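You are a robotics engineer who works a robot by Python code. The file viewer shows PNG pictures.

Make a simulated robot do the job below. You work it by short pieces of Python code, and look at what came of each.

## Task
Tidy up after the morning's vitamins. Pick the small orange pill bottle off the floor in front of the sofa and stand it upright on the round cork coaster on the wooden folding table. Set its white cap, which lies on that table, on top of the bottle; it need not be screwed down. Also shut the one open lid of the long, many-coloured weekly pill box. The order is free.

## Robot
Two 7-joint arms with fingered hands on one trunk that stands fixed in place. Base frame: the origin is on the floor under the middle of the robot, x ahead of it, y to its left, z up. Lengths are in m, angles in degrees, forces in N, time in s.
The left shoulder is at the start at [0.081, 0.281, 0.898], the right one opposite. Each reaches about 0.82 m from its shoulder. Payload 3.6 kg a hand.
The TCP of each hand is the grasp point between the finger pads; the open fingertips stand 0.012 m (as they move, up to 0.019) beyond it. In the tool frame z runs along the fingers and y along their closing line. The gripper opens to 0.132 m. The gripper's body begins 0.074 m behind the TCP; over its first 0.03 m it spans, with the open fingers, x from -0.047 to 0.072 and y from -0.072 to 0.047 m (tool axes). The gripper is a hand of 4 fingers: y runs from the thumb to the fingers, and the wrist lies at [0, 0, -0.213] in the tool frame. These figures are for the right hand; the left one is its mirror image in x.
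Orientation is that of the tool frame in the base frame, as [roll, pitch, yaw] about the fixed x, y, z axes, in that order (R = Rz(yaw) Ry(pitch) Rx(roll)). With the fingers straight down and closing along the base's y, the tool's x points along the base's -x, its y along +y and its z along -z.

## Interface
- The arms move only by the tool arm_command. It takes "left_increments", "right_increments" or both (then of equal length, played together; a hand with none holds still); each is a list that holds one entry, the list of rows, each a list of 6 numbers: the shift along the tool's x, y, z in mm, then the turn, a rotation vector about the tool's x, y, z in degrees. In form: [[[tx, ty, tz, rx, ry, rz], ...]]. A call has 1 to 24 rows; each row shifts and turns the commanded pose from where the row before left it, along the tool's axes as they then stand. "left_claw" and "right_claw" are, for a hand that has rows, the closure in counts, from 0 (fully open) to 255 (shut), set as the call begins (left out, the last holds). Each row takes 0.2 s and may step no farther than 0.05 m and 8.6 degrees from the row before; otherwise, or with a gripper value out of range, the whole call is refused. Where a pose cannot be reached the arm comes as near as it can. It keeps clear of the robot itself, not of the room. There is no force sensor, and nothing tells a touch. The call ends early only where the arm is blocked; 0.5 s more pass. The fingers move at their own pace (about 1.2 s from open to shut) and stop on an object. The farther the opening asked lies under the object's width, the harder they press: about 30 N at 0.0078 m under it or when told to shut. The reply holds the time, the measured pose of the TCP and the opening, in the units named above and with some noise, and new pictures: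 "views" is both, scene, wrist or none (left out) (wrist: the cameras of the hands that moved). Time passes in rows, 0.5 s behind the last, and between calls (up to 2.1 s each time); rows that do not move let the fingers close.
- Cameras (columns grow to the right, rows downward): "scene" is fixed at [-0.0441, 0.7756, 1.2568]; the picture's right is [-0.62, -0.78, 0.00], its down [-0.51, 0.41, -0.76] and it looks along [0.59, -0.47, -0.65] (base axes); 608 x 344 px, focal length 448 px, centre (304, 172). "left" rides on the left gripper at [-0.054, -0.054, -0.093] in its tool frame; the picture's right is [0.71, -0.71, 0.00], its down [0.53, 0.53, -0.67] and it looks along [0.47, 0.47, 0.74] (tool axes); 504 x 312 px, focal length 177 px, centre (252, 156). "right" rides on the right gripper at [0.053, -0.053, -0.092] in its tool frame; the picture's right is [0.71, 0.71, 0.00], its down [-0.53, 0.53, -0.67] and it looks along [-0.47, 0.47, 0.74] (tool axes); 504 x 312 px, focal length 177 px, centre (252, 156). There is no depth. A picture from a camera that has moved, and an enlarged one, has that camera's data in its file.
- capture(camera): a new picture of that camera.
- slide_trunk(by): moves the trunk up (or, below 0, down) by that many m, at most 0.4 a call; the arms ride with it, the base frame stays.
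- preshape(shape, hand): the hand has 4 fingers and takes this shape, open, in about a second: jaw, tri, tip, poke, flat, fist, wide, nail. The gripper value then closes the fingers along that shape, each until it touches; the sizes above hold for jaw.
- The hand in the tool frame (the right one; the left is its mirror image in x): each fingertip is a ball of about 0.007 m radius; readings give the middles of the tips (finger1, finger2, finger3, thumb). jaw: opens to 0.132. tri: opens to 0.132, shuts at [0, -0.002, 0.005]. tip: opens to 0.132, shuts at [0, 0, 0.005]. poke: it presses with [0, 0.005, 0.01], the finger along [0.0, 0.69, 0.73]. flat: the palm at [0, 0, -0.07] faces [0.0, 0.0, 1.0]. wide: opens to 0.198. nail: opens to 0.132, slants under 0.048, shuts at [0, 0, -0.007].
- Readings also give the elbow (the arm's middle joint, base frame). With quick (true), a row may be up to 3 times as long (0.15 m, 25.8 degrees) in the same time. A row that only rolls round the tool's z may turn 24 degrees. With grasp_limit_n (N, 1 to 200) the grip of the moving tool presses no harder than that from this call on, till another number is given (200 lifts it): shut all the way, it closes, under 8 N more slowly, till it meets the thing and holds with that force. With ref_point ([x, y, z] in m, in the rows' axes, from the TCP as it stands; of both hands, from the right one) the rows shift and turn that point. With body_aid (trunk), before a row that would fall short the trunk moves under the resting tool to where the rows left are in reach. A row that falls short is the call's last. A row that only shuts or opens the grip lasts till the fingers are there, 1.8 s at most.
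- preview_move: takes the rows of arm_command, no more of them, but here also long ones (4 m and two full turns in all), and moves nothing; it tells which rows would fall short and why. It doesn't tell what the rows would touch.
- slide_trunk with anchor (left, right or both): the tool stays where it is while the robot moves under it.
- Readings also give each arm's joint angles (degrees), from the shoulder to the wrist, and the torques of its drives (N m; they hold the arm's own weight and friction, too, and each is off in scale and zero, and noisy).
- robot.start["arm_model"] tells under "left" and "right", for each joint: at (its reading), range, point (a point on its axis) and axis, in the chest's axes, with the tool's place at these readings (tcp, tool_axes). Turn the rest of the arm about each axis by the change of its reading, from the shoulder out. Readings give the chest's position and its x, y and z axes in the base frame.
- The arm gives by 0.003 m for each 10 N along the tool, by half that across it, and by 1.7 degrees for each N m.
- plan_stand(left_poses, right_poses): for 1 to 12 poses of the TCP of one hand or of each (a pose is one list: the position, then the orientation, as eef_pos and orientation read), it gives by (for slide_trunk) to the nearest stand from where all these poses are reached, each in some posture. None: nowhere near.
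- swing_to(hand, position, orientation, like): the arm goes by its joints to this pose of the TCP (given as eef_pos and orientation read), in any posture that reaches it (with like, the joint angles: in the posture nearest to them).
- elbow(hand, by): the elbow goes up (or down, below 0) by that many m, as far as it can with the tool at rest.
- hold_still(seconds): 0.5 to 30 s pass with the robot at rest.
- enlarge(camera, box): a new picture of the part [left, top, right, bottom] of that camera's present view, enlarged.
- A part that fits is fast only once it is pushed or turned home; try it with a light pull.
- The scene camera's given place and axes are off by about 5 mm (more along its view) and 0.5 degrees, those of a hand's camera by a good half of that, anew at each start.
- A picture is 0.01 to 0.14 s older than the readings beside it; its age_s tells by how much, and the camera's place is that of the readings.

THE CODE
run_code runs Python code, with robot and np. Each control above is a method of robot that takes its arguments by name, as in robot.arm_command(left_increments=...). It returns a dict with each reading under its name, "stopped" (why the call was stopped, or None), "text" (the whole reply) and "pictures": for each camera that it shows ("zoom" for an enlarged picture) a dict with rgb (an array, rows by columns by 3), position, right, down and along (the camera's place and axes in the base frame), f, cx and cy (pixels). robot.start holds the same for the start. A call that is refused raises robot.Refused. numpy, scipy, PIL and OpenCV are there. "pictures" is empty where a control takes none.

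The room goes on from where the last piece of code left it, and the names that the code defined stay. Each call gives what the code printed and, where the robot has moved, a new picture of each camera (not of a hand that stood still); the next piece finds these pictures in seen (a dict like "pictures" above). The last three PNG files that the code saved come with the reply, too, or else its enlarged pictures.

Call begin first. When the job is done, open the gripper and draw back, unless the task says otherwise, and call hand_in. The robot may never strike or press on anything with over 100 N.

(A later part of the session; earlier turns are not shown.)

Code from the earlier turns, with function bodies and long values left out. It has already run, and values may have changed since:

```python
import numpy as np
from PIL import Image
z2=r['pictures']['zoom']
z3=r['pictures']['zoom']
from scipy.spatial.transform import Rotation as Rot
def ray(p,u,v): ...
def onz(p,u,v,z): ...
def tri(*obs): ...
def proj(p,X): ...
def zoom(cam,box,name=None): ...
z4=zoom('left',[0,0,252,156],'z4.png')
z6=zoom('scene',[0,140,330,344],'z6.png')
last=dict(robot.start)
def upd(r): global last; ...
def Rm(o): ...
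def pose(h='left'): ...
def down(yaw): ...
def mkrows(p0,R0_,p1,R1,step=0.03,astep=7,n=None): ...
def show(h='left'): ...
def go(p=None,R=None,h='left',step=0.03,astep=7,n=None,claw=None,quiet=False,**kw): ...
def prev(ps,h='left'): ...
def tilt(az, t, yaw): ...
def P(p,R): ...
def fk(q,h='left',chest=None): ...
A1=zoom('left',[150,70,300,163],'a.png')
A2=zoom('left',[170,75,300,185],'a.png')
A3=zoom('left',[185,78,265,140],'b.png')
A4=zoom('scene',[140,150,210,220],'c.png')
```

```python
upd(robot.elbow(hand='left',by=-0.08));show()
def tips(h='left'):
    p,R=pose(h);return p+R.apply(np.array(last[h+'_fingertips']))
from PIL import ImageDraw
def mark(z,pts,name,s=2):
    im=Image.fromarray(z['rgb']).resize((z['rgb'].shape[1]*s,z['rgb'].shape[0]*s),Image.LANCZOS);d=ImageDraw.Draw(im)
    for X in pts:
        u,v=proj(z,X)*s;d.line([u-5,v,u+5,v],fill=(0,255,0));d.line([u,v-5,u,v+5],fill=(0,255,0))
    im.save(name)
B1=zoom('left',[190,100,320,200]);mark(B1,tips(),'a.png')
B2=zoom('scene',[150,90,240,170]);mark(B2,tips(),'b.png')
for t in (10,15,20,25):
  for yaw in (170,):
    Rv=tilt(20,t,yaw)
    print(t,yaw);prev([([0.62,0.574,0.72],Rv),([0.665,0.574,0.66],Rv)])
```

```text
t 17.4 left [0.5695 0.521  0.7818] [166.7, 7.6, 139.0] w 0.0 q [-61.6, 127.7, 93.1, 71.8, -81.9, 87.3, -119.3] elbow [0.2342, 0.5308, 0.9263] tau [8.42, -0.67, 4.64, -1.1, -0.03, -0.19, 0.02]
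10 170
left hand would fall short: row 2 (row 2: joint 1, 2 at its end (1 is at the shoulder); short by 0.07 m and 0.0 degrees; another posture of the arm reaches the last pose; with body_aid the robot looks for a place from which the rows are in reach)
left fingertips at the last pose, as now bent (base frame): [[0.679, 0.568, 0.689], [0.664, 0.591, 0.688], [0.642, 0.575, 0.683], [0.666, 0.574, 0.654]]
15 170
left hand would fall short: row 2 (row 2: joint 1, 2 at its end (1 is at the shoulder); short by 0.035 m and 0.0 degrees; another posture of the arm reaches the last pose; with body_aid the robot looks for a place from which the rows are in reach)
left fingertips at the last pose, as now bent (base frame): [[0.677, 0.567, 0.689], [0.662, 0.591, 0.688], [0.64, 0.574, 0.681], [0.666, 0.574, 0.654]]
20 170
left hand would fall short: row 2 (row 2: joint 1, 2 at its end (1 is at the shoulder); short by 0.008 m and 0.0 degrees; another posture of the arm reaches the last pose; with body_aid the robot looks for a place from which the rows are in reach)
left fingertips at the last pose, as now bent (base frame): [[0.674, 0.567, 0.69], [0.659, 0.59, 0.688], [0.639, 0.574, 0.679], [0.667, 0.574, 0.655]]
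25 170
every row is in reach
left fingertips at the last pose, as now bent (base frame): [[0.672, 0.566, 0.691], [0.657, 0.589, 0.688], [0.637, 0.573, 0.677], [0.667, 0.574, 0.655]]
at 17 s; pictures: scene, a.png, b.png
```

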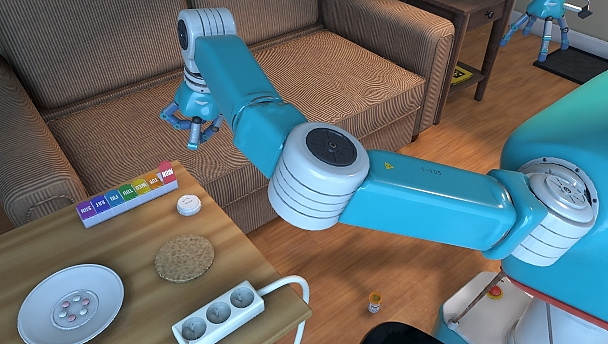

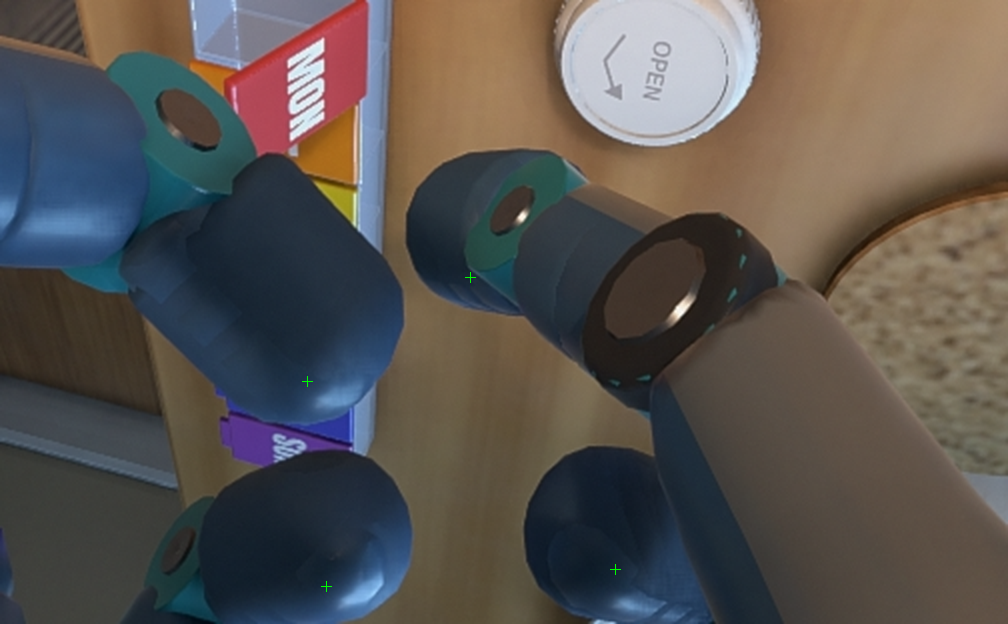

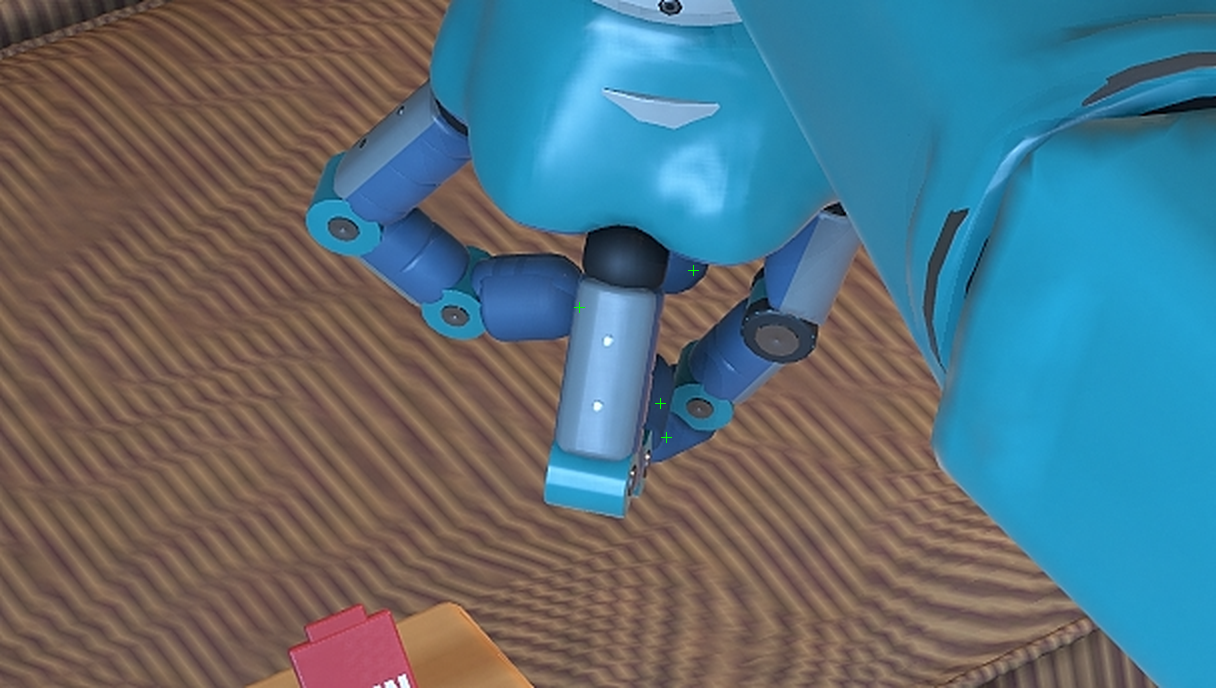

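```python
upd(robot.elbow(hand='left',by=0.04))
upd(robot.preshape(shape='jaw',hand='left'))
def zoomat(cam,X,half,name=None):
    p=robot.capture(camera=cam)['pictures'][cam];u,v=proj(p,X);H,W=p['rgb'].shape[:2]
    hw=half*W/H
    u=np.clip(u,hw,W-hw);v=np.clip(v,half,H-half)
    z=zoom(cam,[u-hw,v-half,u+hw,v+half])
    if name: mark(z,[],name)
    return z
go([0.60,0.60,0.76],tilt(20,20,200))
V2=zoomat('left',[0.61,0.585,0.66],50,'a.png')
go([0.58,0.575,0.76],tilt(20,15,250))
V3=zoomat('left',[0.61,0.585,0.66],50,'b.png')
```

```text
t 22.2 left [0.6021 0.6015 0.7609] [179.7, 20.0, -160.0] w 0.1317 q [-42.7, 133.9, 50.4, 54.6, -60.3, 69.6, -77.9] elbow [0.2508, 0.5064, 0.9521] tau [8.33, 3.09, 4.03, -2.69, -0.02, -0.14, -0.03]
t 24.2 left [0.5778 0.572  0.7593] [-168.4, 9.6, -109.3] w 0.1317 q [-34.8, 133.3, 43.0, 61.8, -58.1, 72.9, -24.2] elbow [0.2382, 0.5096, 0.9628] tau [8.71, 4.55, 3.71, -2.61, -0.01, -0.11, 0.01]
at 24 s; pictures: scene, left, a.png, b.png
```

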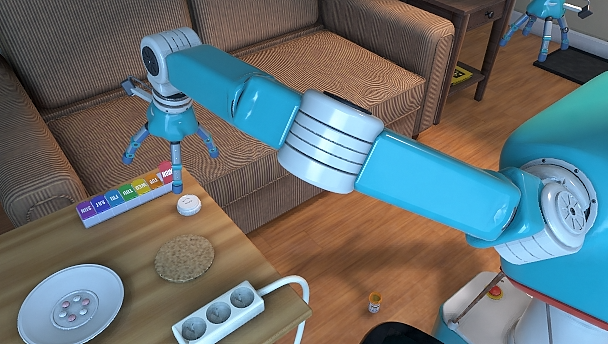

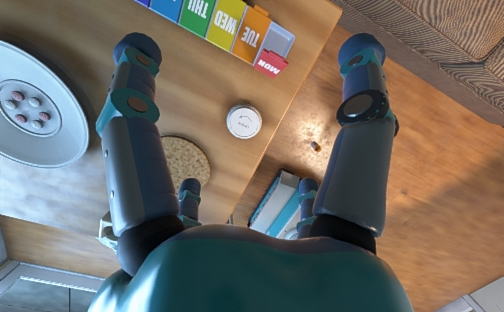

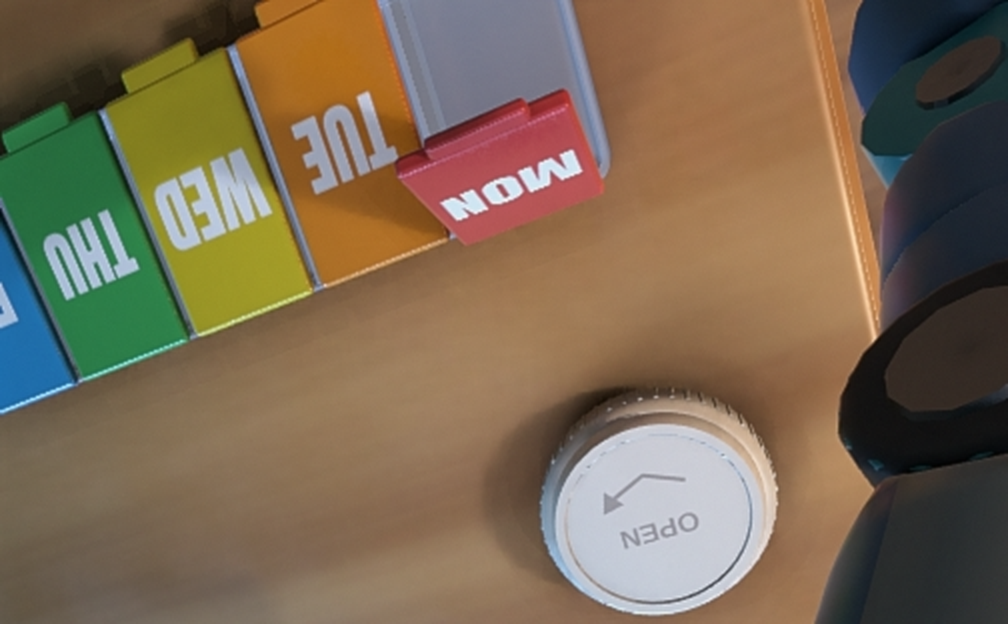

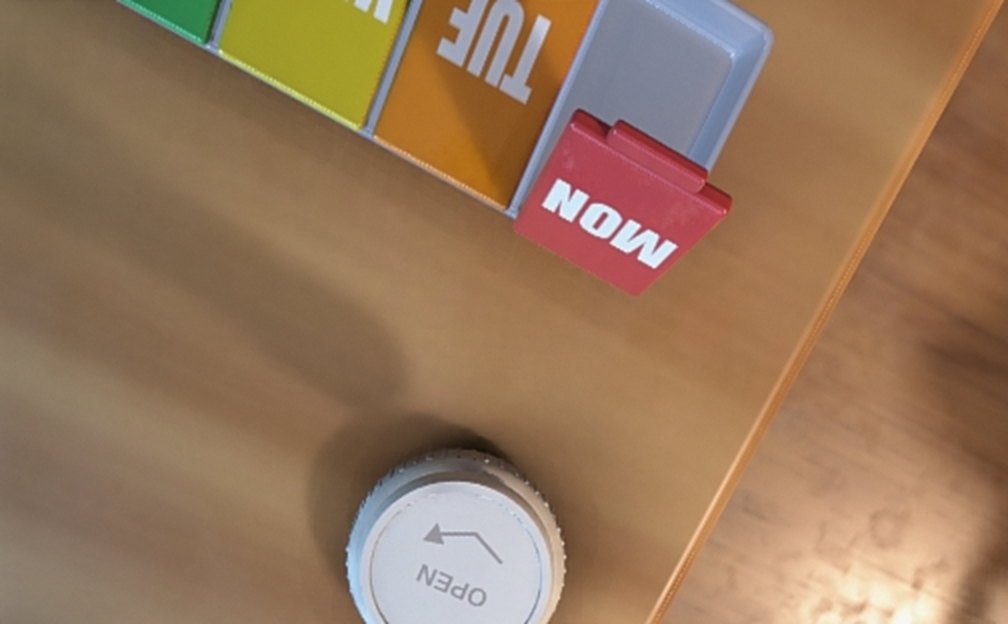

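```python
from scipy.optimize import least_squares
V4=zoom('left',[296,133,336,159]);mark(V4,[],'a.png')
OBS=[]
def add(p,cam,d,s=1):
    for k,(u,v) in d.items(): OBS.append((k,p,cam,u/s,v/s))
add(V2,'left',dict(tip=(603,514),bend=(644,475),tail=(685,480),he=(603,190),ht=(466,245),fe=(568,98),ft=(398,175),thw=(322,287),tfw=(238,46),wht=(197,335)),2)
add(V3,'left',dict(tip=(423,540),bend=(476,533),tail=(501,563),he=(636,296),ht=(514,230),fe=(727,213),ft=(570,124),thw=(374,136),wht=(219,50)),2)
add(B1,'left',dict(tip=(621,100),bend=(605,62),tail=(625,35)),2)
add(A3,'left',dict(he=(291,110),ht=(290,187),fe=(181,175),ft=(190,254),thw=(282,256),tfw=(155,228)))
add(A2,'left',dict(tip=(360,115),tail=(362,85),bend=(353,97)))
add(A1,'left',dict(tip=(143,133),tail=(133,106),bend=(131,120),coaster=(349,201)))
add(A4,'scene',dict(tip=(341,257),bend=(357,240),tail=(377,238),he=(311,147),ht=(253,170),fe=(278,55),ft=(222,79),thw=(190,195),tfw=(151,138),wht=(126,224)))
add(z6,'scene',dict(s1=(409,266),s2=(368,290),s3=(327,317),coaster=(311,198)))
add(z4,'left',dict(s1=(428,213),s2=(405,237),s3=(385,259)))
add(z2,'scene',dict(btop=(277,157)));add(z3,'right',dict(btop=(171,160)))
CAL={c:np.zeros(6) for c in('left','right','scene')}
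def cor(p,cam,cal=None):
    x=(cal or CAL)[cam];M=np.array([p['right'],p['down'],p['along']]).T
    M2=M@Rot.from_rotvec(x[3:]).as_matrix()
    q=dict(p);q['position']=np.array(p['position'])+M@x[:3];q['right'],q['down'],q['along']=M2.T
    return q
def ba():
    global CAL,PT
    names=sorted({o[0] for o in OBS});cams=['left','right','scene']
    X0=np.concatenate([tri(*[(o[1],o[3],o[4]) for o in OBS if o[0]==n])[0] for n in names])
    sig={'left':(0.003,0.3),'right':(0.003,0.3),'scene':(0.005,0.5)}
    def res(x):
        cal={c:x[6*i:6*i+6] for i,c in enumerate(cams)};X=x[18:].reshape(-1,3);r=[]
        for n,p,c,u,v in OBS:
            q=cor(p,c,cal);Xi=X[names.index(n)];d=np.linalg.norm(Xi-q['position'])
            s=np.hypot(1.5,p['f']*((0.0004/d+0.0015) if c!='scene' else 0))
            r+=list((proj(q,Xi)-[u,v])/s)
        for c in cams: r+=list(cal[c][:3]/sig[c][0])+list(cal[c][3:]/np.radians(sig[c][1]))
        return np.array(r)
    s=least_squares(res,np.r_[np.zeros(18),X0],x_scale=0.001,loss='soft_l1')
    CAL={c:s.x[6*i:6*i+6] for i,c in enumerate(cams)};PT=dict(zip(names,s.x[18:].reshape(-1,3)))
    sd=np.sqrt(np.diag(np.linalg.inv(s.jac.T@s.jac)))
    for i,c in enumerate(cams):print(c,CAL[c][:3]*1000,np.degrees(CAL[c][3:]),'sd',sd[6*i:6*i+3]*1000)
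    for i,n in enumerate(names):print(n,PT[n],sd[18+3*i:21+3*i]*1000)
    print('rms',np.sqrt(np.mean(s.fun**2)),'max',np.abs(s.fun).max())
ba()
```

```text
left [3.0372 0.5231 1.0726] [-0.3221  0.0536 -0.0779] sd [1.0335 2.0346 1.6981]
right [ 0.415  -0.8581 -0.5129] [0.1942 0.0576 0.0405] sd [3.0155 3.0536 3.0229]
scene [ 6.4829  4.1002 -1.6615] [-0.2423  0.0965 -0.1667] sd [4.559  5.5619 4.2383]
bend [0.5692 0.5695 0.6521] [0.868  0.5659 3.1948]
btop [0.4258 0.1133 0.064 ] [ 5.2461  5.582  13.628 ]
coaster [0.4537 0.6318 0.6376] [1.612  1.7611 4.0521]
fe [0.636  0.5611 0.6978] [1.1177 0.5138 2.9598]
ft [0.636  0.5852 0.6979] [1.1191 0.6067 2.945 ]
he [0.6213 0.5617 0.6595] [1.0615 0.5246 3.173 ]
ht [0.6217 0.5859 0.6604] [1.0761 0.6366 3.1585]
s1 [0.3107 0.6042 0.6622] [1.5597 1.6488 4.6255]
s2 [0.3117 0.6458 0.6632] [1.6279 1.733  4.6281]
s3 [0.3109 0.6864 0.6633] [1.7488 1.8654 4.6777]
tail [0.5659 0.5626 0.6516] [0.8361 0.5351 3.2122]
tfw [0.6652 0.6107 0.6608] [1.4177 0.7663 3.2313]
thw [0.6244 0.6121 0.6599] [1.0941 0.682  3.1378]
tip [0.5642 0.5785 0.6522] [0.8313 0.5607 3.1882]
wht [0.6249 0.6386 0.6597] [1.1683 0.8278 3.1587]
rms 0.5047959451178144 max 1.5684019971179863
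at 24 s; pictures: a.png
```

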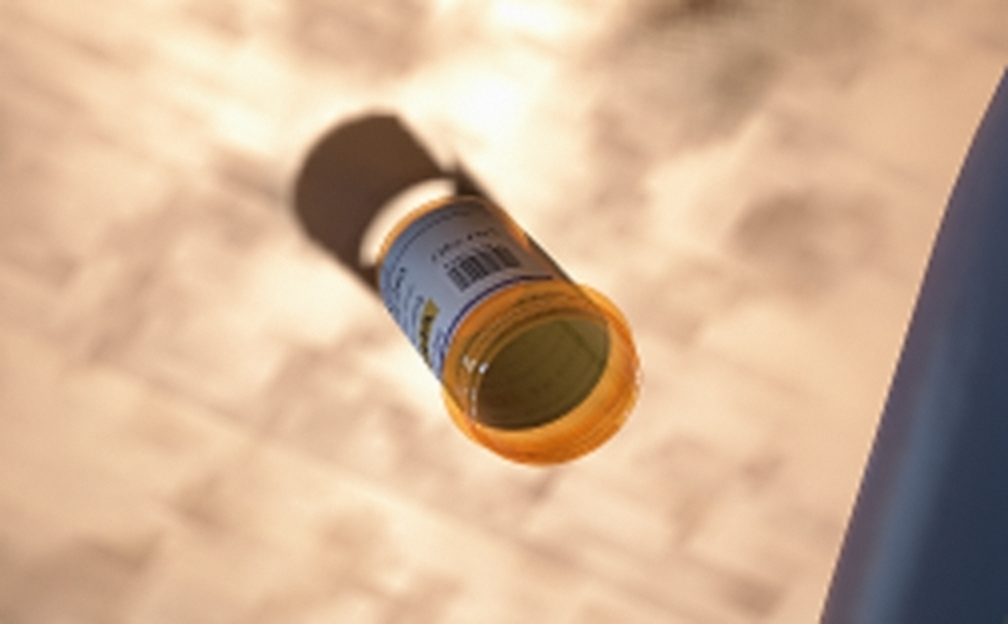

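```python
add(V4,'left',dict(btop=(552,383)),2);ba()
F1=zoom('scene',[110,125,230,200]);mark(cor(F1,'scene'),tips(),'a.png');T1=tips();print(T1)
F2=zoom('left',[90,20,410,218]);mark(cor(F2,'left'),tips(),'b.png')
```

```text
left [2.8703 0.5527 1.0711] [-0.2978  0.0961 -0.0733] sd [0.9375 1.9639 1.6737]
right [ 0.7326 -0.8197 -0.4823] [0.1816 0.1057 0.0684] sd [2.9069 3.0357 3.0138]
scene [ 7.0424  3.6467 -2.0673] [-0.2875  0.0709 -0.1439] sd [3.7296 5.1937 4.0383]
bend [0.5692 0.5695 0.6518] [0.87   0.5559 3.1273]
btop [0.4249 0.1145 0.0646] [ 3.0913  4.5444 10.009 ]
coaster [0.4536 0.6318 0.6374] [1.6104 1.7582 3.9785]
fe [0.636  0.5611 0.6977] [1.1083 0.5099 2.9187]
ft [0.6361 0.5852 0.6977] [1.1124 0.5998 2.9082]
he [0.6213 0.5617 0.6593] [1.0517 0.5207 3.1042]
ht [0.6217 0.5859 0.6601] [1.0692 0.6292 3.0947]
s1 [0.3107 0.6042 0.6618] [1.5427 1.6272 4.4879]
s2 [0.3116 0.6458 0.6628] [1.62   1.7236 4.4817]
s3 [0.3109 0.6865 0.663 ] [1.7417 1.8568 4.517 ]
tail [0.5659 0.5626 0.6514] [0.8367 0.5246 3.1444]
tfw [0.6653 0.6108 0.6605] [1.3973 0.7507 3.1638]
thw [0.6245 0.6122 0.6597] [1.0891 0.6645 3.075 ]
tip [0.5642 0.5786 0.652 ] [0.8331 0.5497 3.1203]
wht [0.6249 0.6387 0.6595] [1.161  0.8001 3.0982]
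rms 0.5020494406505122 max 1.589085412881917
[[0.603  0.6404 0.7664]
 [0.5131 0.5984 0.7406]
 [0.5558 0.5048 0.7422]
 [0.6461 0.5472 0.7692]]
at 24 s; pictures: a.png, b.png
```

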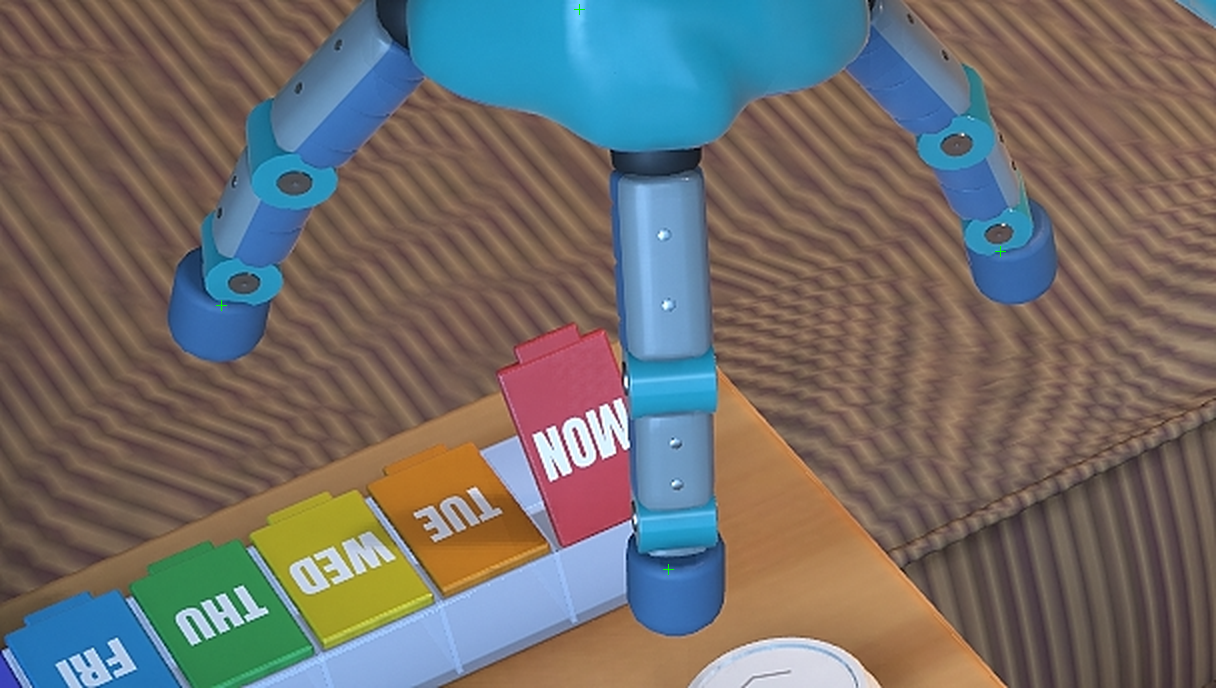

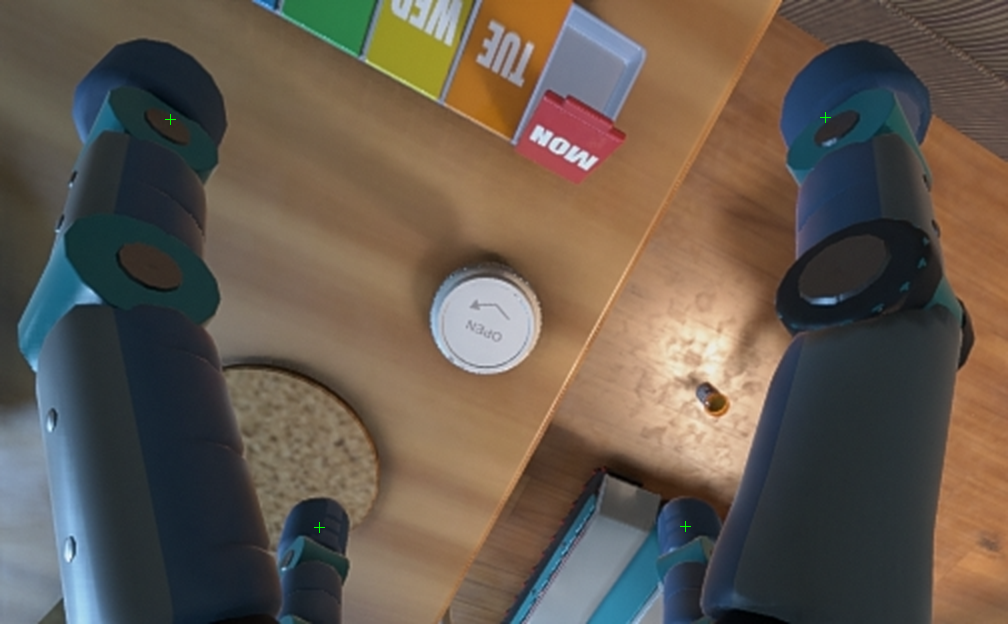

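```python
RL=tilt(20,26,165)
go([0.59,0.565,0.765],RL)
upd(robot.preshape(shape='poke',hand='left'))
TIP=np.array([0,0.0013,0.0047])
H=np.array([0.6235,0.5725,0.660])
def lidpt(th,r=0.036,off=0.009):
    a=np.radians(th);return H+np.array([r*np.cos(a)-off*np.sin(a),0,r*np.sin(a)+off*np.cos(a)])
def tcp_for(c,R=None): return np.array(c)-(R or RL).apply(TIP)
prev([(tcp_for(lidpt(t)),RL) for t in (90,60,30,0,-8)])
go(tcp_for([0.608,0.5725,0.725]),RL,step=0.02)
go(tcp_for(lidpt(88)),RL,step=0.01)
print(lidpt(88),tips())
def look(X,hl=40,hs=30):
    a=zoomat('left',X,hl);mark(cor(a,'left'),[tips()[3]],'a.png')
    b=zoomat('scene',X,hs);mark(cor(b,'scene'),[tips()[3]],'b.png');return a,b
G1=look([0.635,0.573,0.68])
```

```text
t 27.2 left [0.5905 0.5655 0.7622] [164.3, 21.2, 161.9] w 0.1317 q [-33.5, 126.2, 48.5, 74.9, -72.8, 63.7, -97.8] elbow [0.213, 0.5305, 0.9552] tau [7.21, 5.53, 4.59, -2.52, -0.15, -0.27, 0.05]
every row is in reach
left fingertips at the last pose, as now bent (base frame): [[0.664, 0.562, 0.697], [0.652, 0.584, 0.694], [0.632, 0.572, 0.684], [0.661, 0.573, 0.663]]
t 29.7 left [0.6056 0.5703 0.7281] [164.6, 21.1, 162.3] w 0.0 q [-39.7, 129.1, 48.1, 71.6, -69.9, 58.0, -99.3] elbow [0.23, 0.5218, 0.9459] tau [8.46, 3.23, 4.41, -2.3, -0.21, -0.3, 0.04]
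t 30.8 left [0.6142 0.5719 0.6998] [164.6, 21.1, 162.3] w 0.0 q [-44.1, 131.2, 47.1, 70.5, -68.0, 53.1, -99.6] elbow [0.239, 0.5193, 0.9409] tau [8.87, 2.24, 4.27, -2.5, -0.14, -0.3, 0.01]
[0.6158 0.5725 0.6963] [[0.6204 0.562  0.7308]
 [0.6077 0.5869 0.7292]
 [0.586  0.5737 0.7175]
 [0.6164 0.5724 0.6945]]
at 31 s; pictures: scene, left, a.png, b.png
```

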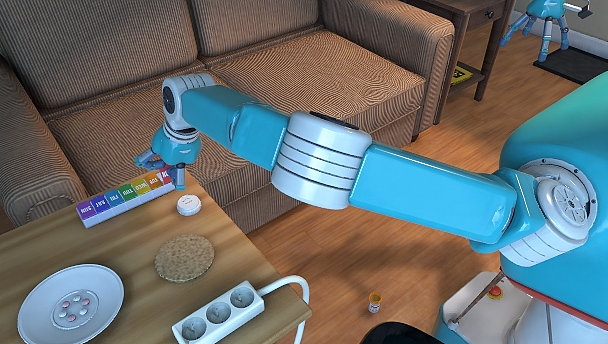

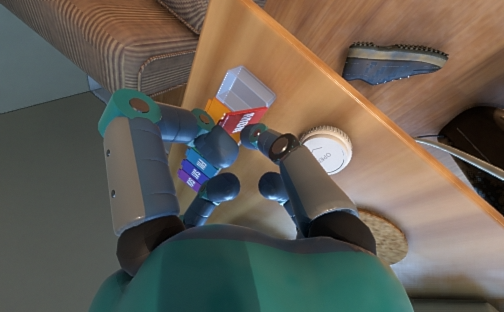

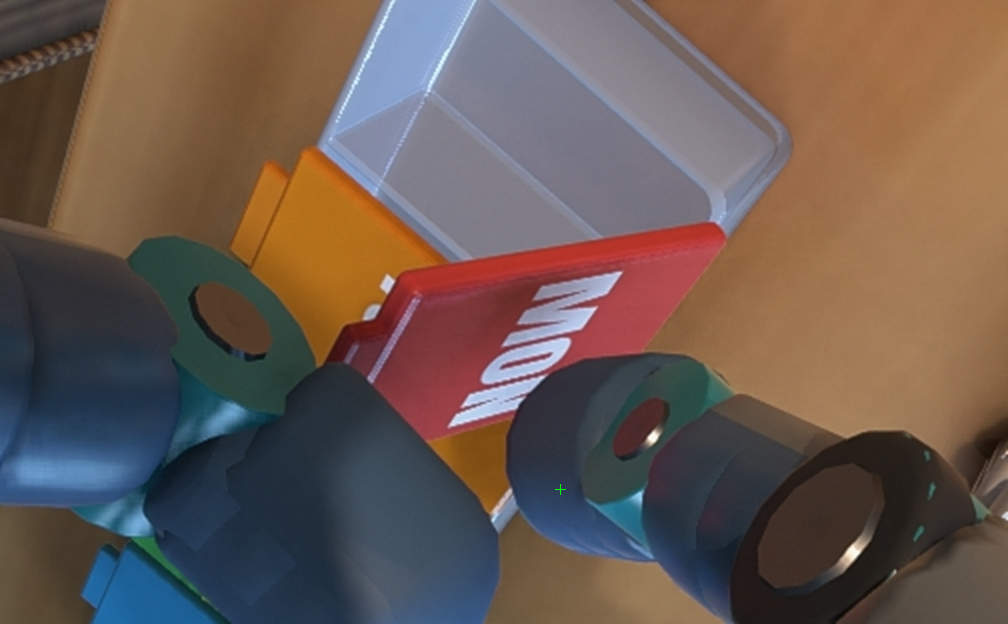

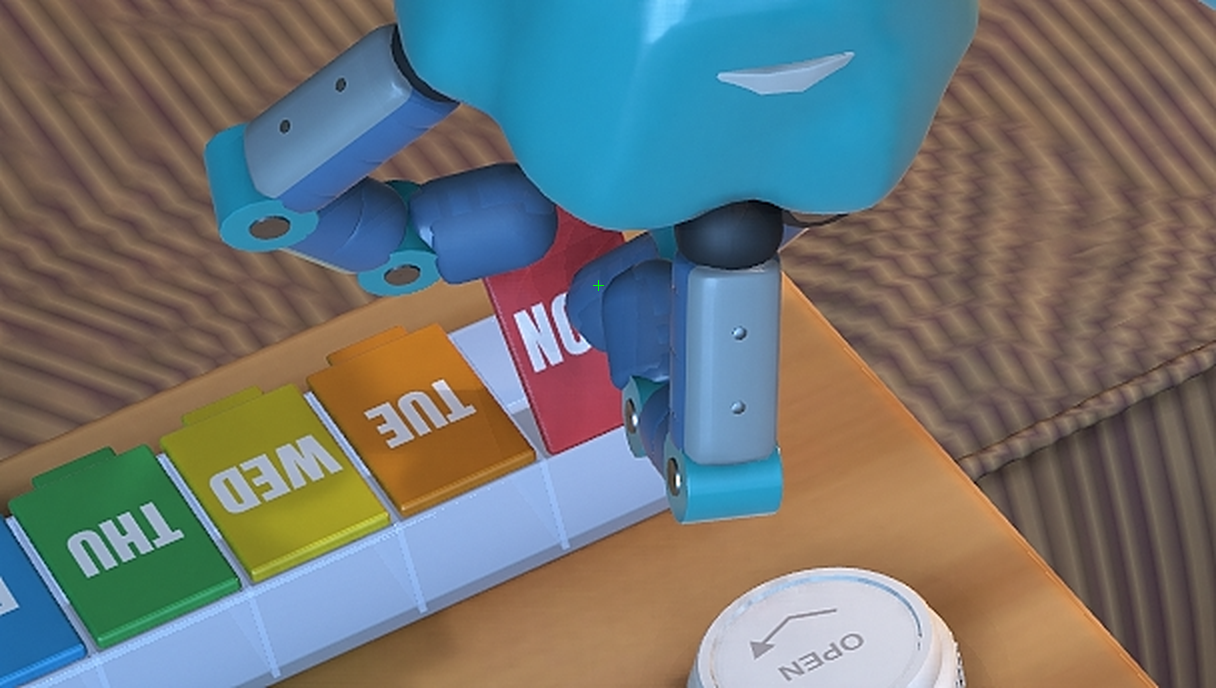

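```python
def path(ps,h='left',hold=0,**kw):
    p0,Rr=pose(h);rows=[]
    for p,R in ps:
        rows+=mkrows(p0,Rr,p,R);p0,Rr=np.array(p,float),R
    rows+=[[0.0]*6]*hold
    r=upd(robot.arm_command(**{h+'_increments':[rows]},**kw));show(h);return r
path([(tcp_for(lidpt(t)),RL) for t in np.arange(82,39,-6)])
print(lidpt(40),tips()[3])
G2=look([0.64,0.573,0.675])
```

```text
t 32.7 left [0.6417 0.5696 0.6951] [164.2, 20.7, 161.9] w 0.0 q [-49.8, 137.7, 48.7, 60.9, -61.8, 52.5, -104.5] elbow [0.2702, 0.498, 0.9368] tau [9.56, 1.0, 3.81, -2.94, -0.12, -0.31, 0.0]
[0.6453 0.5725 0.69  ] [0.6439 0.5701 0.6898]
at 33 s; pictures: scene, left, a.png, b.png
```

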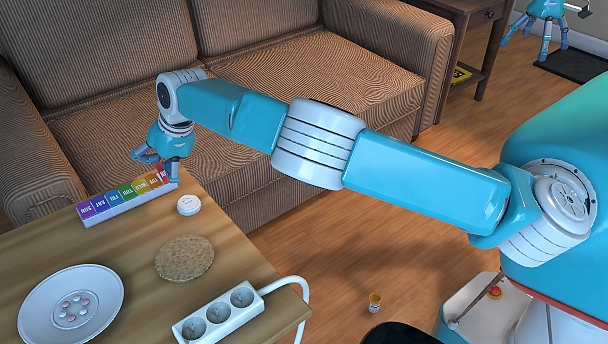

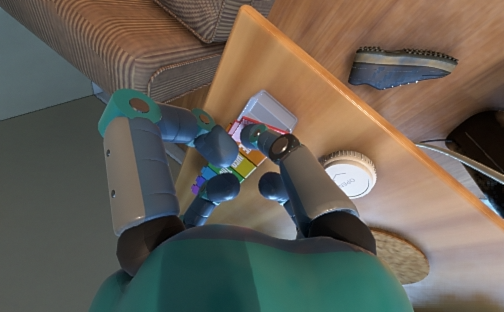

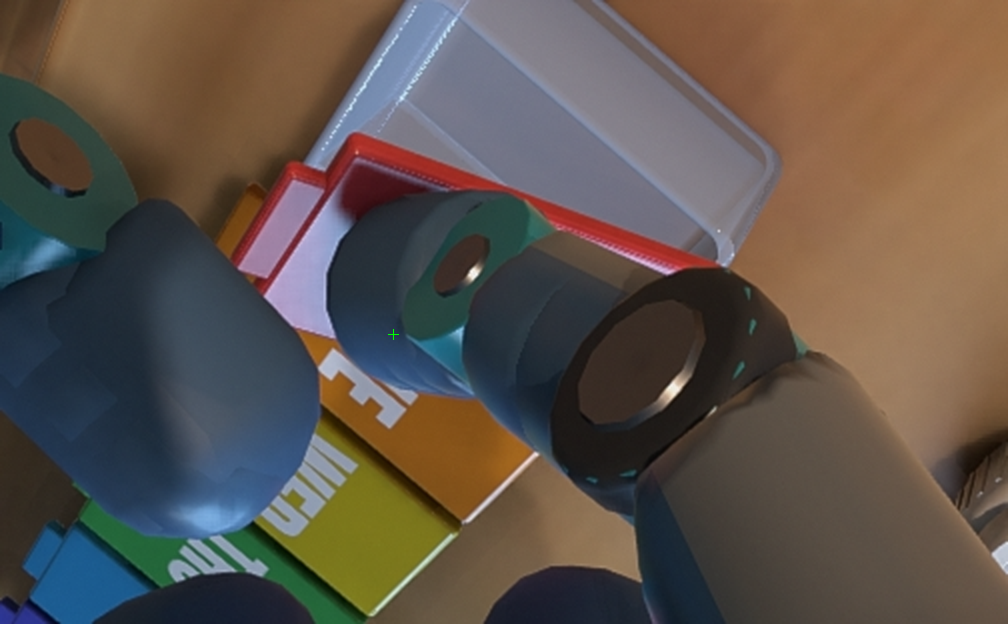

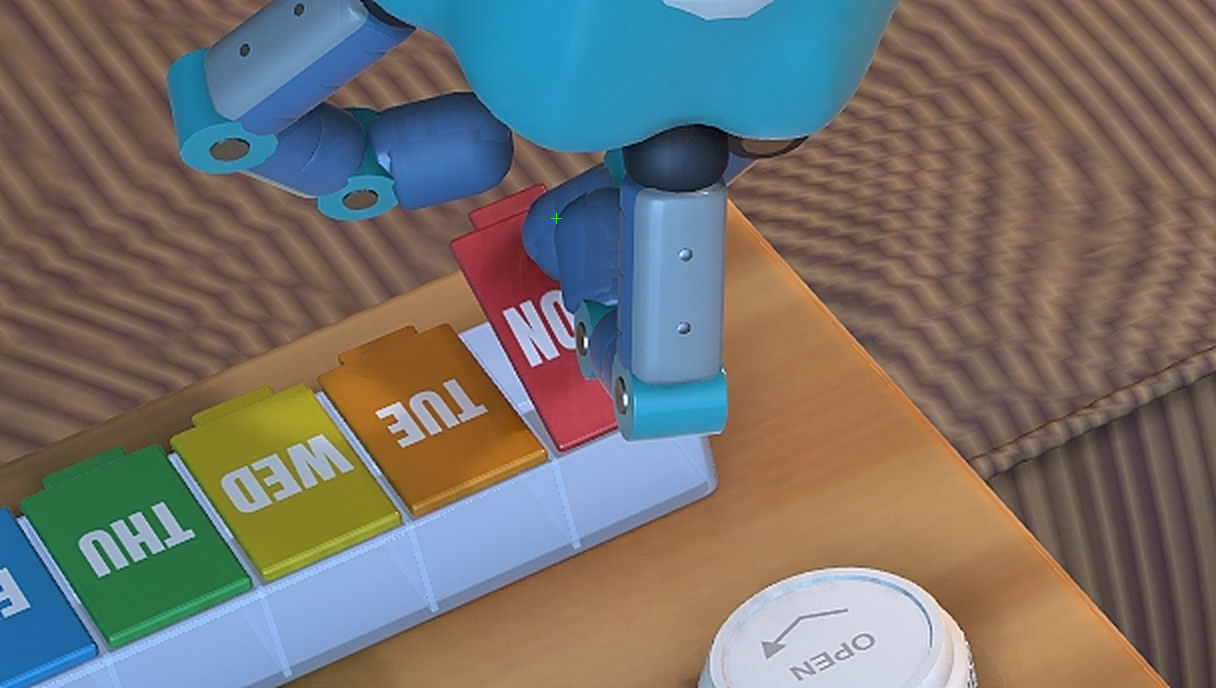

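```python
path([(tcp_for(lidpt(t,r=0.034)),RL) for t in np.arange(34,1,-5)])
print(lidpt(4,r=0.034),tips()[3])
G3=look([0.645,0.573,0.662])
```

```text
t 34.6 left [0.6562 0.5701 0.6768] [164.3, 21.2, 161.9] w 0.0 q [-54.8, 141.0, 49.9, 55.8, -58.1, 50.3, -107.1] elbow [0.2858, 0.4847, 0.9228] tau [8.8, 0.01, 2.79, -2.57, -0.13, -0.29, 0.06]
[0.6568 0.5725 0.6713] [0.6577 0.5713 0.6738]
at 35 s; pictures: scene, left, a.png, b.png
```

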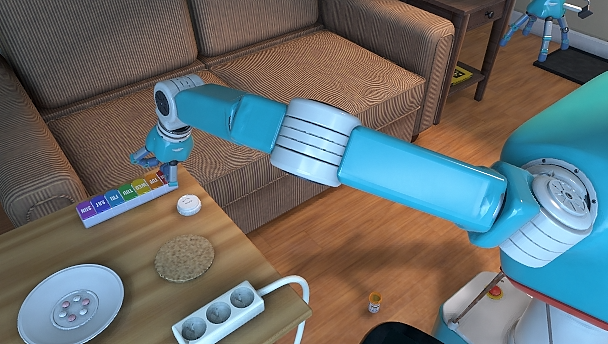

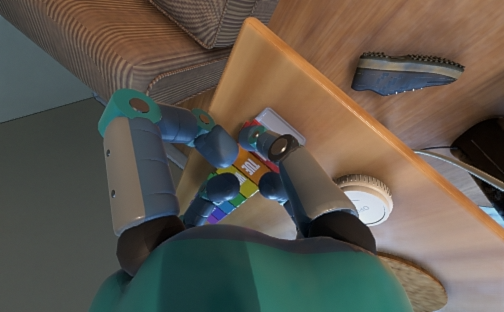

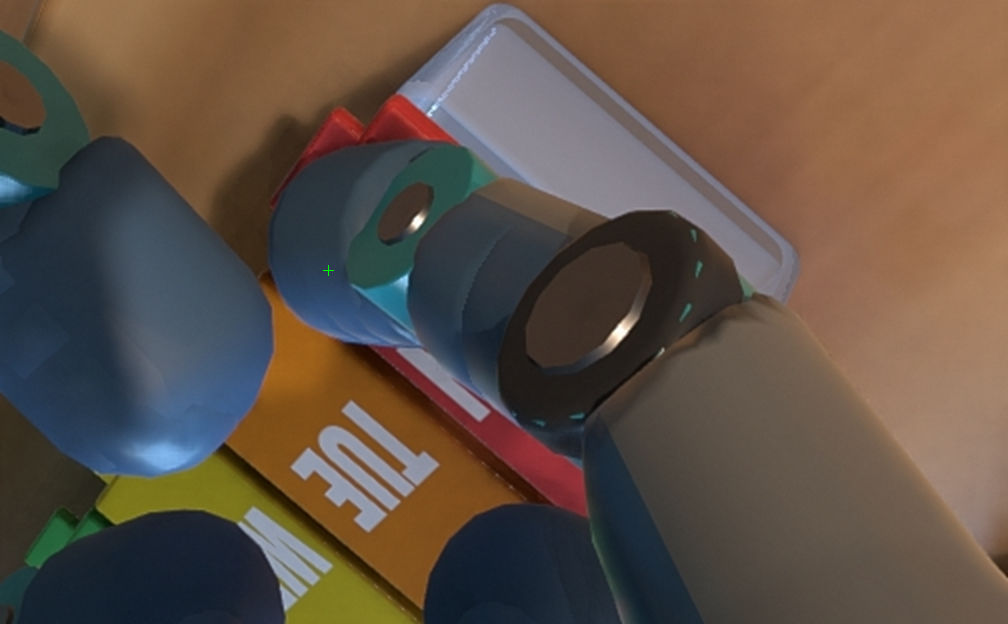

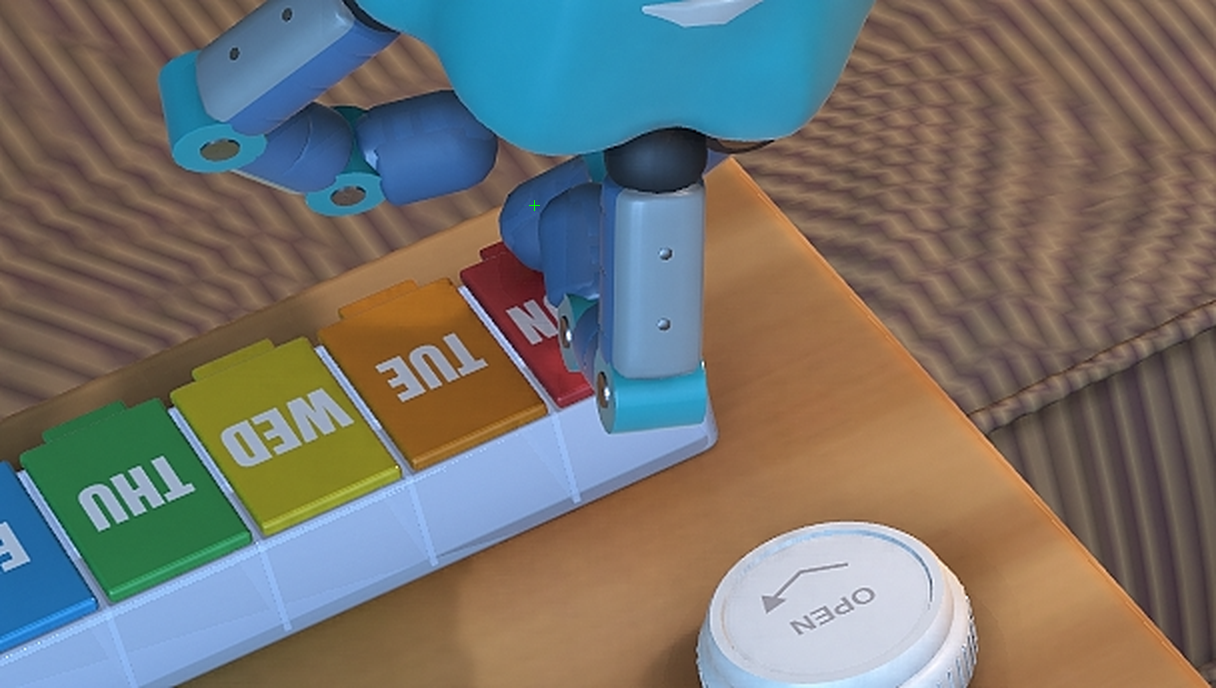

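```python
print(last['left_fingertips'])
def rel(d,h='left',n=None,step=0.01,hold=0,quiet=False,**kw):
    p,R=pose(h);d=np.array(d,float)
    if n is None:n=int(max(1,np.ceil(np.linalg.norm(d)/step)))
    rows=[[float(x) for x in R.inv().apply(d/n)*1000]+[0,0,0]]*n+[[0]*6]*hold
    r=upd(robot.arm_command(**{h+'_increments':[rows]},**kw))
    if not quiet:show(h)
    return r
for i in range(2):
    rel([0,0,-0.0015],n=2);print(last['left_fingertips'][3],tips()[3])
G4=look([0.645,0.573,0.662])
```

```text
[[-0.0195, -0.0004, -0.0268], [-0.0006, 0.0202, -0.0269], [0.0192, 0.0004, -0.0272], [0.0001, 0.0007, 0.0035]]
t 35.4 left [0.6557 0.5694 0.6777] [164.3, 21.4, 161.8] w 0.0 q [-54.8, 140.9, 49.8, 56.1, -58.3, 49.9, -106.9] elbow [0.2858, 0.4847, 0.9228] tau [7.73, -0.69, 1.87, -1.97, -0.13, 0.1, 0.01]
[-0.0001, 0.0022, 0.0041] [0.658  0.5721 0.6746]
t 36.3 left [0.6559 0.5697 0.6777] [164.0, 21.6, 161.8] w 0.0 q [-54.9, 141.0, 49.8, 56.0, -58.2, 49.8, -106.9] elbow [0.2858, 0.4847, 0.9228] tau [6.46, -0.22, 1.59, -1.09, -0.01, 0.26, 0.06]
[-0.0001, 0.0022, 0.0041] [0.6582 0.5724 0.6746]
at 36 s; pictures: scene, a.png, b.png
```

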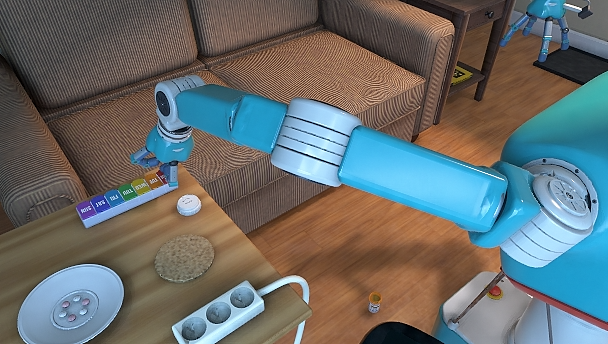

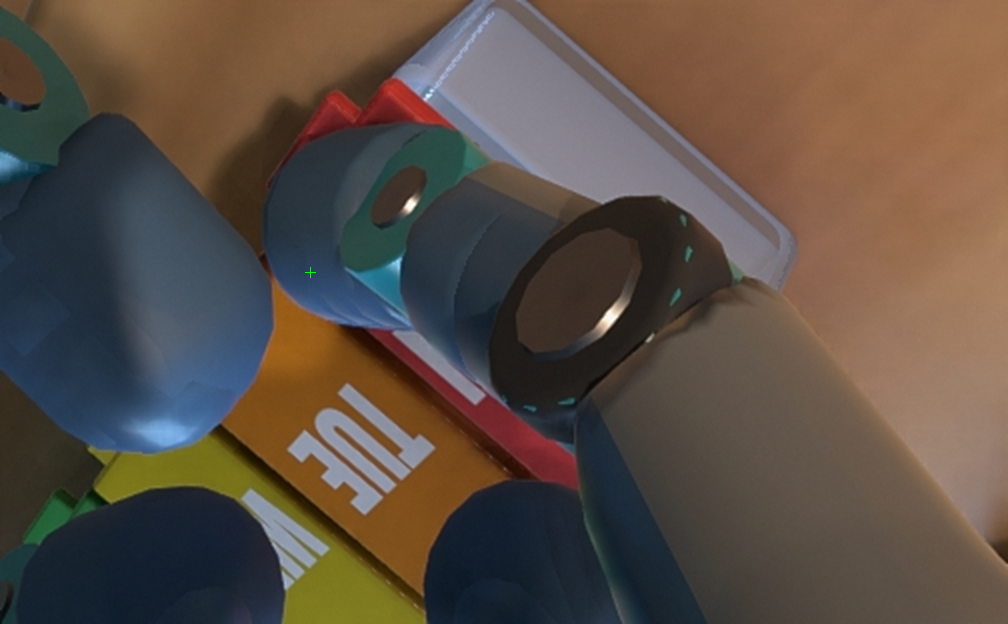

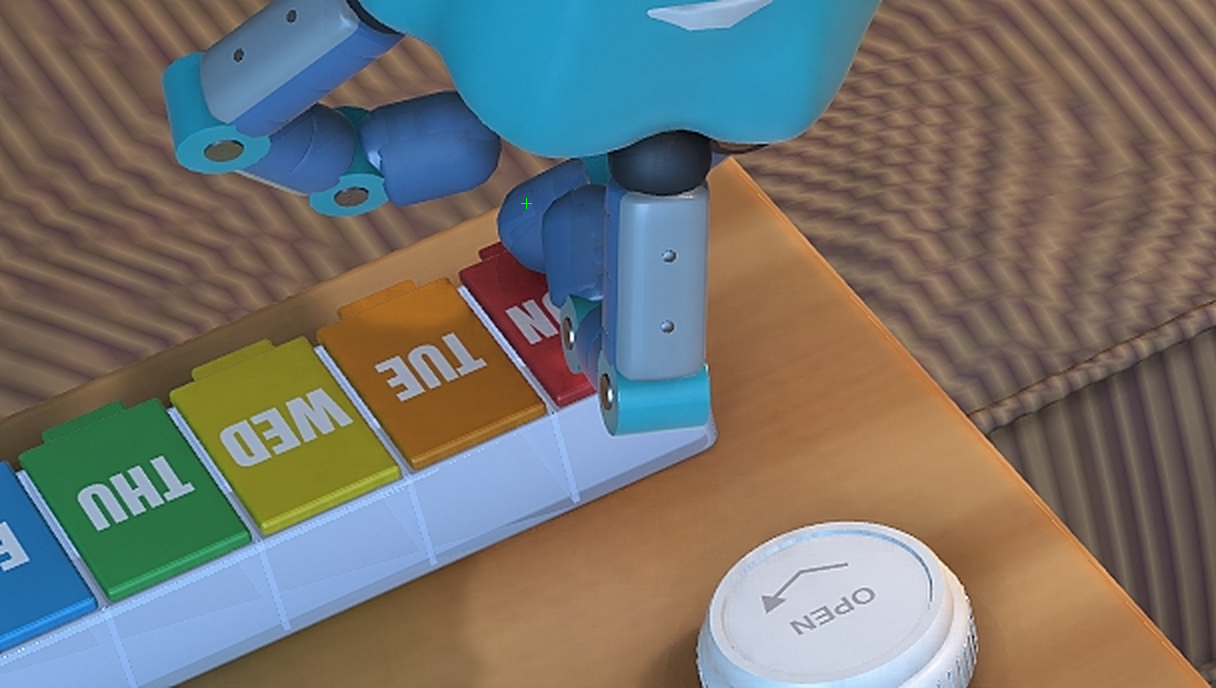

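```python
rel([-0.002,0,0.02],step=0.005)
go([0.62,0.54,0.745],RL,step=0.02)
upd(robot.preshape(shape='jaw',hand='left'))
go([0.645,0.555,0.735],tilt(20,26,165),step=0.02)
G5=zoomat('left',[0.65,0.59,0.66],32,'a.png')
G6=zoom('scene',[140,150,210,220]);mark(G6,[],'b.png')
```

```text
t 38.4 left [0.6541 0.5691 0.6917] [164.3, 21.1, 161.9] w 0.0 q [-52.6, 140.5, 49.4, 56.1, -58.5, 52.1, -107.1] elbow [0.2823, 0.4892, 0.9286] tau [9.62, 0.11, 3.41, -3.19, -0.09, -0.31, 0.02]
t 39.6 left [0.6196 0.5404 0.7469] [164.3, 21.2, 161.7] w 0.0 q [-41.1, 132.5, 51.4, 71.5, -70.9, 59.5, -95.7] elbow [0.2423, 0.5092, 0.9606] tau [8.4, 2.91, 4.35, -2.75, -0.06, -0.18, -0.03]
t 41.4 left [0.6452 0.5545 0.7332] [164.3, 21.1, 162.4] w 0.1303 q [-48.1, 138.2, 52.4, 60.2, -64.4, 57.6, -102.2] elbow [0.2677, 0.4908, 0.9484] tau [9.19, 1.05, 3.79, -3.21, -0.03, -0.37, -0.05]
at 41 s; pictures: scene, left, a.png, b.png
```

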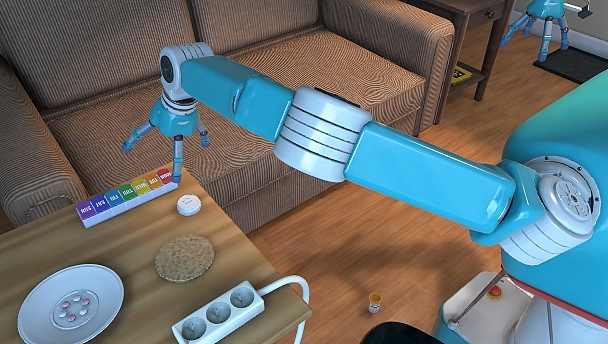

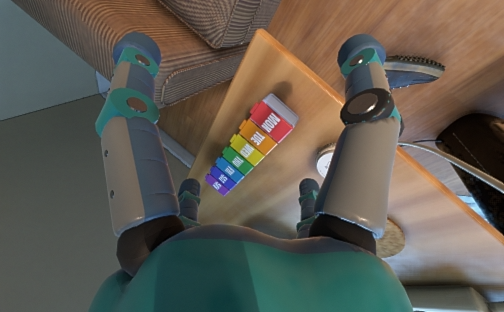

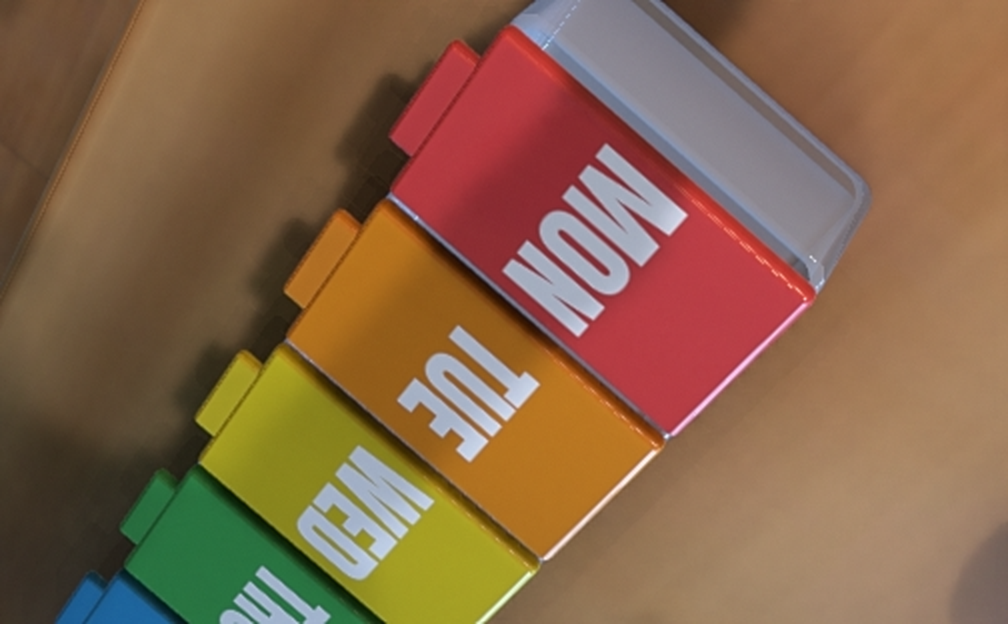

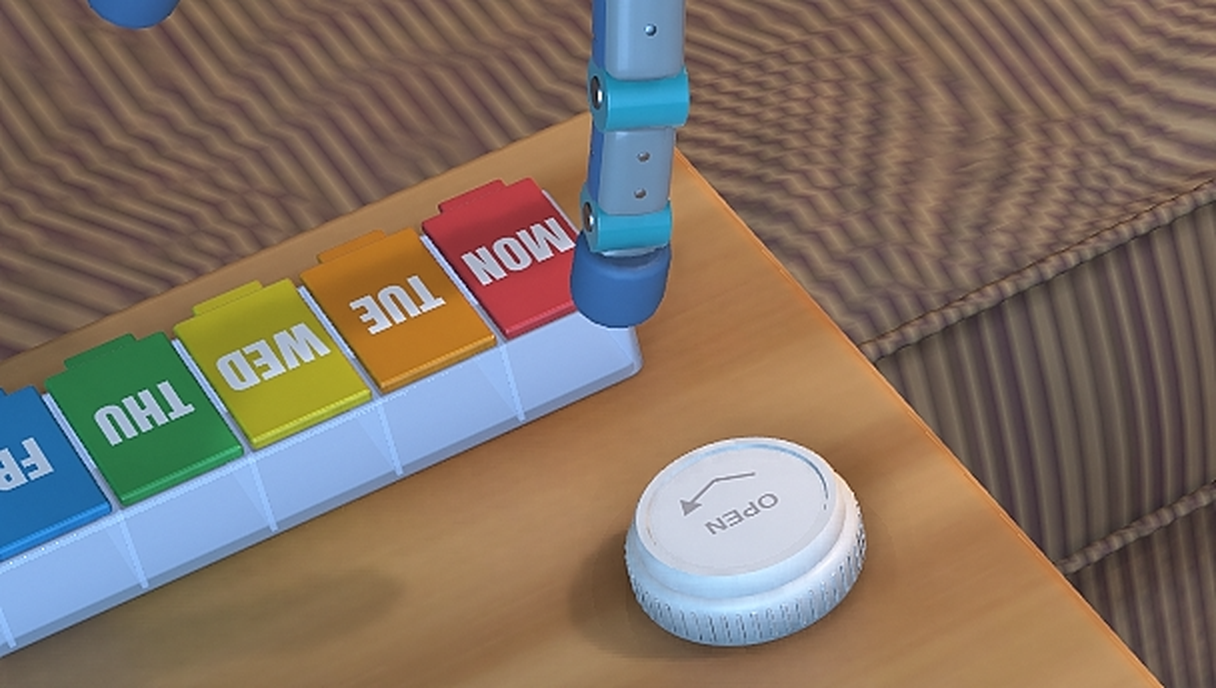

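```python
print('box bottom',tri((cor(G5,'left'),872/2,195/2),(cor(G6,'scene'),640/2,370/2)))
def arm(): print(fk(last['left_joint angles'])[2][[1,3,5]], last['chest position'],last['trunk travel left (down, up)'])
go([0.55,0.45,0.80],tilt(20,10,150));arm()
prev([([0.45,0.14,0.75],down(110))])
go([0.45,0.14,0.75],down(110));arm()
```

```text
box bottom (array([0.6239, 0.5611, 0.6361]), [0.0001, 0.0001])
t 43.0 left [0.55   0.4491 0.8005] [172.1, 6.2, 149.4] w 0.1303 q [-28.5, 133.9, 53.8, 78.7, -63.6, 84.6, -102.6] elbow [0.2352, 0.5016, 0.9863] tau [7.79, 4.67, 4.55, -2.74, 0.01, 0.01, -0.04]
[[0.0792 0.283  0.8178]
 [0.2332 0.4997 0.9835]
 [0.5145 0.4378 1.0118]] [0.0692, 0.0012, 0.8173] [-0.095, 0.581]
left hand would fall short: row 1 (row 1: joint 2 at its end (1 is at the shoulder); short by 0.078 m and 10.0 degrees; another posture of the arm reaches the last pose; with body_aid the robot looks for a place from which the rows are in reach)
left fingertips at the last pose, as now bent (base frame): [[0.475, 0.073, 0.746], [0.518, 0.167, 0.746], [0.424, 0.21, 0.746], [0.381, 0.117, 0.746]]
t 45.4 left [0.4716 0.2113 0.7633] [177.7, 1.0, 119.2] w 0.1303 q [-51.5, 146.7, 93.1, 102.3, -67.0, 90.1, -89.6] elbow [0.2989, 0.4477, 0.9595] tau [9.74, -2.12, 4.71, -2.15, 0.06, -0.1, -0.06]
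[[0.0734 0.2801 0.8275]
 [0.2998 0.4514 0.96  ]
 [0.4617 0.2122 0.9786]] [0.0677, -0.0002, 0.8203] [-0.095, 0.581]
at 45 s; pictures: scene, left
```

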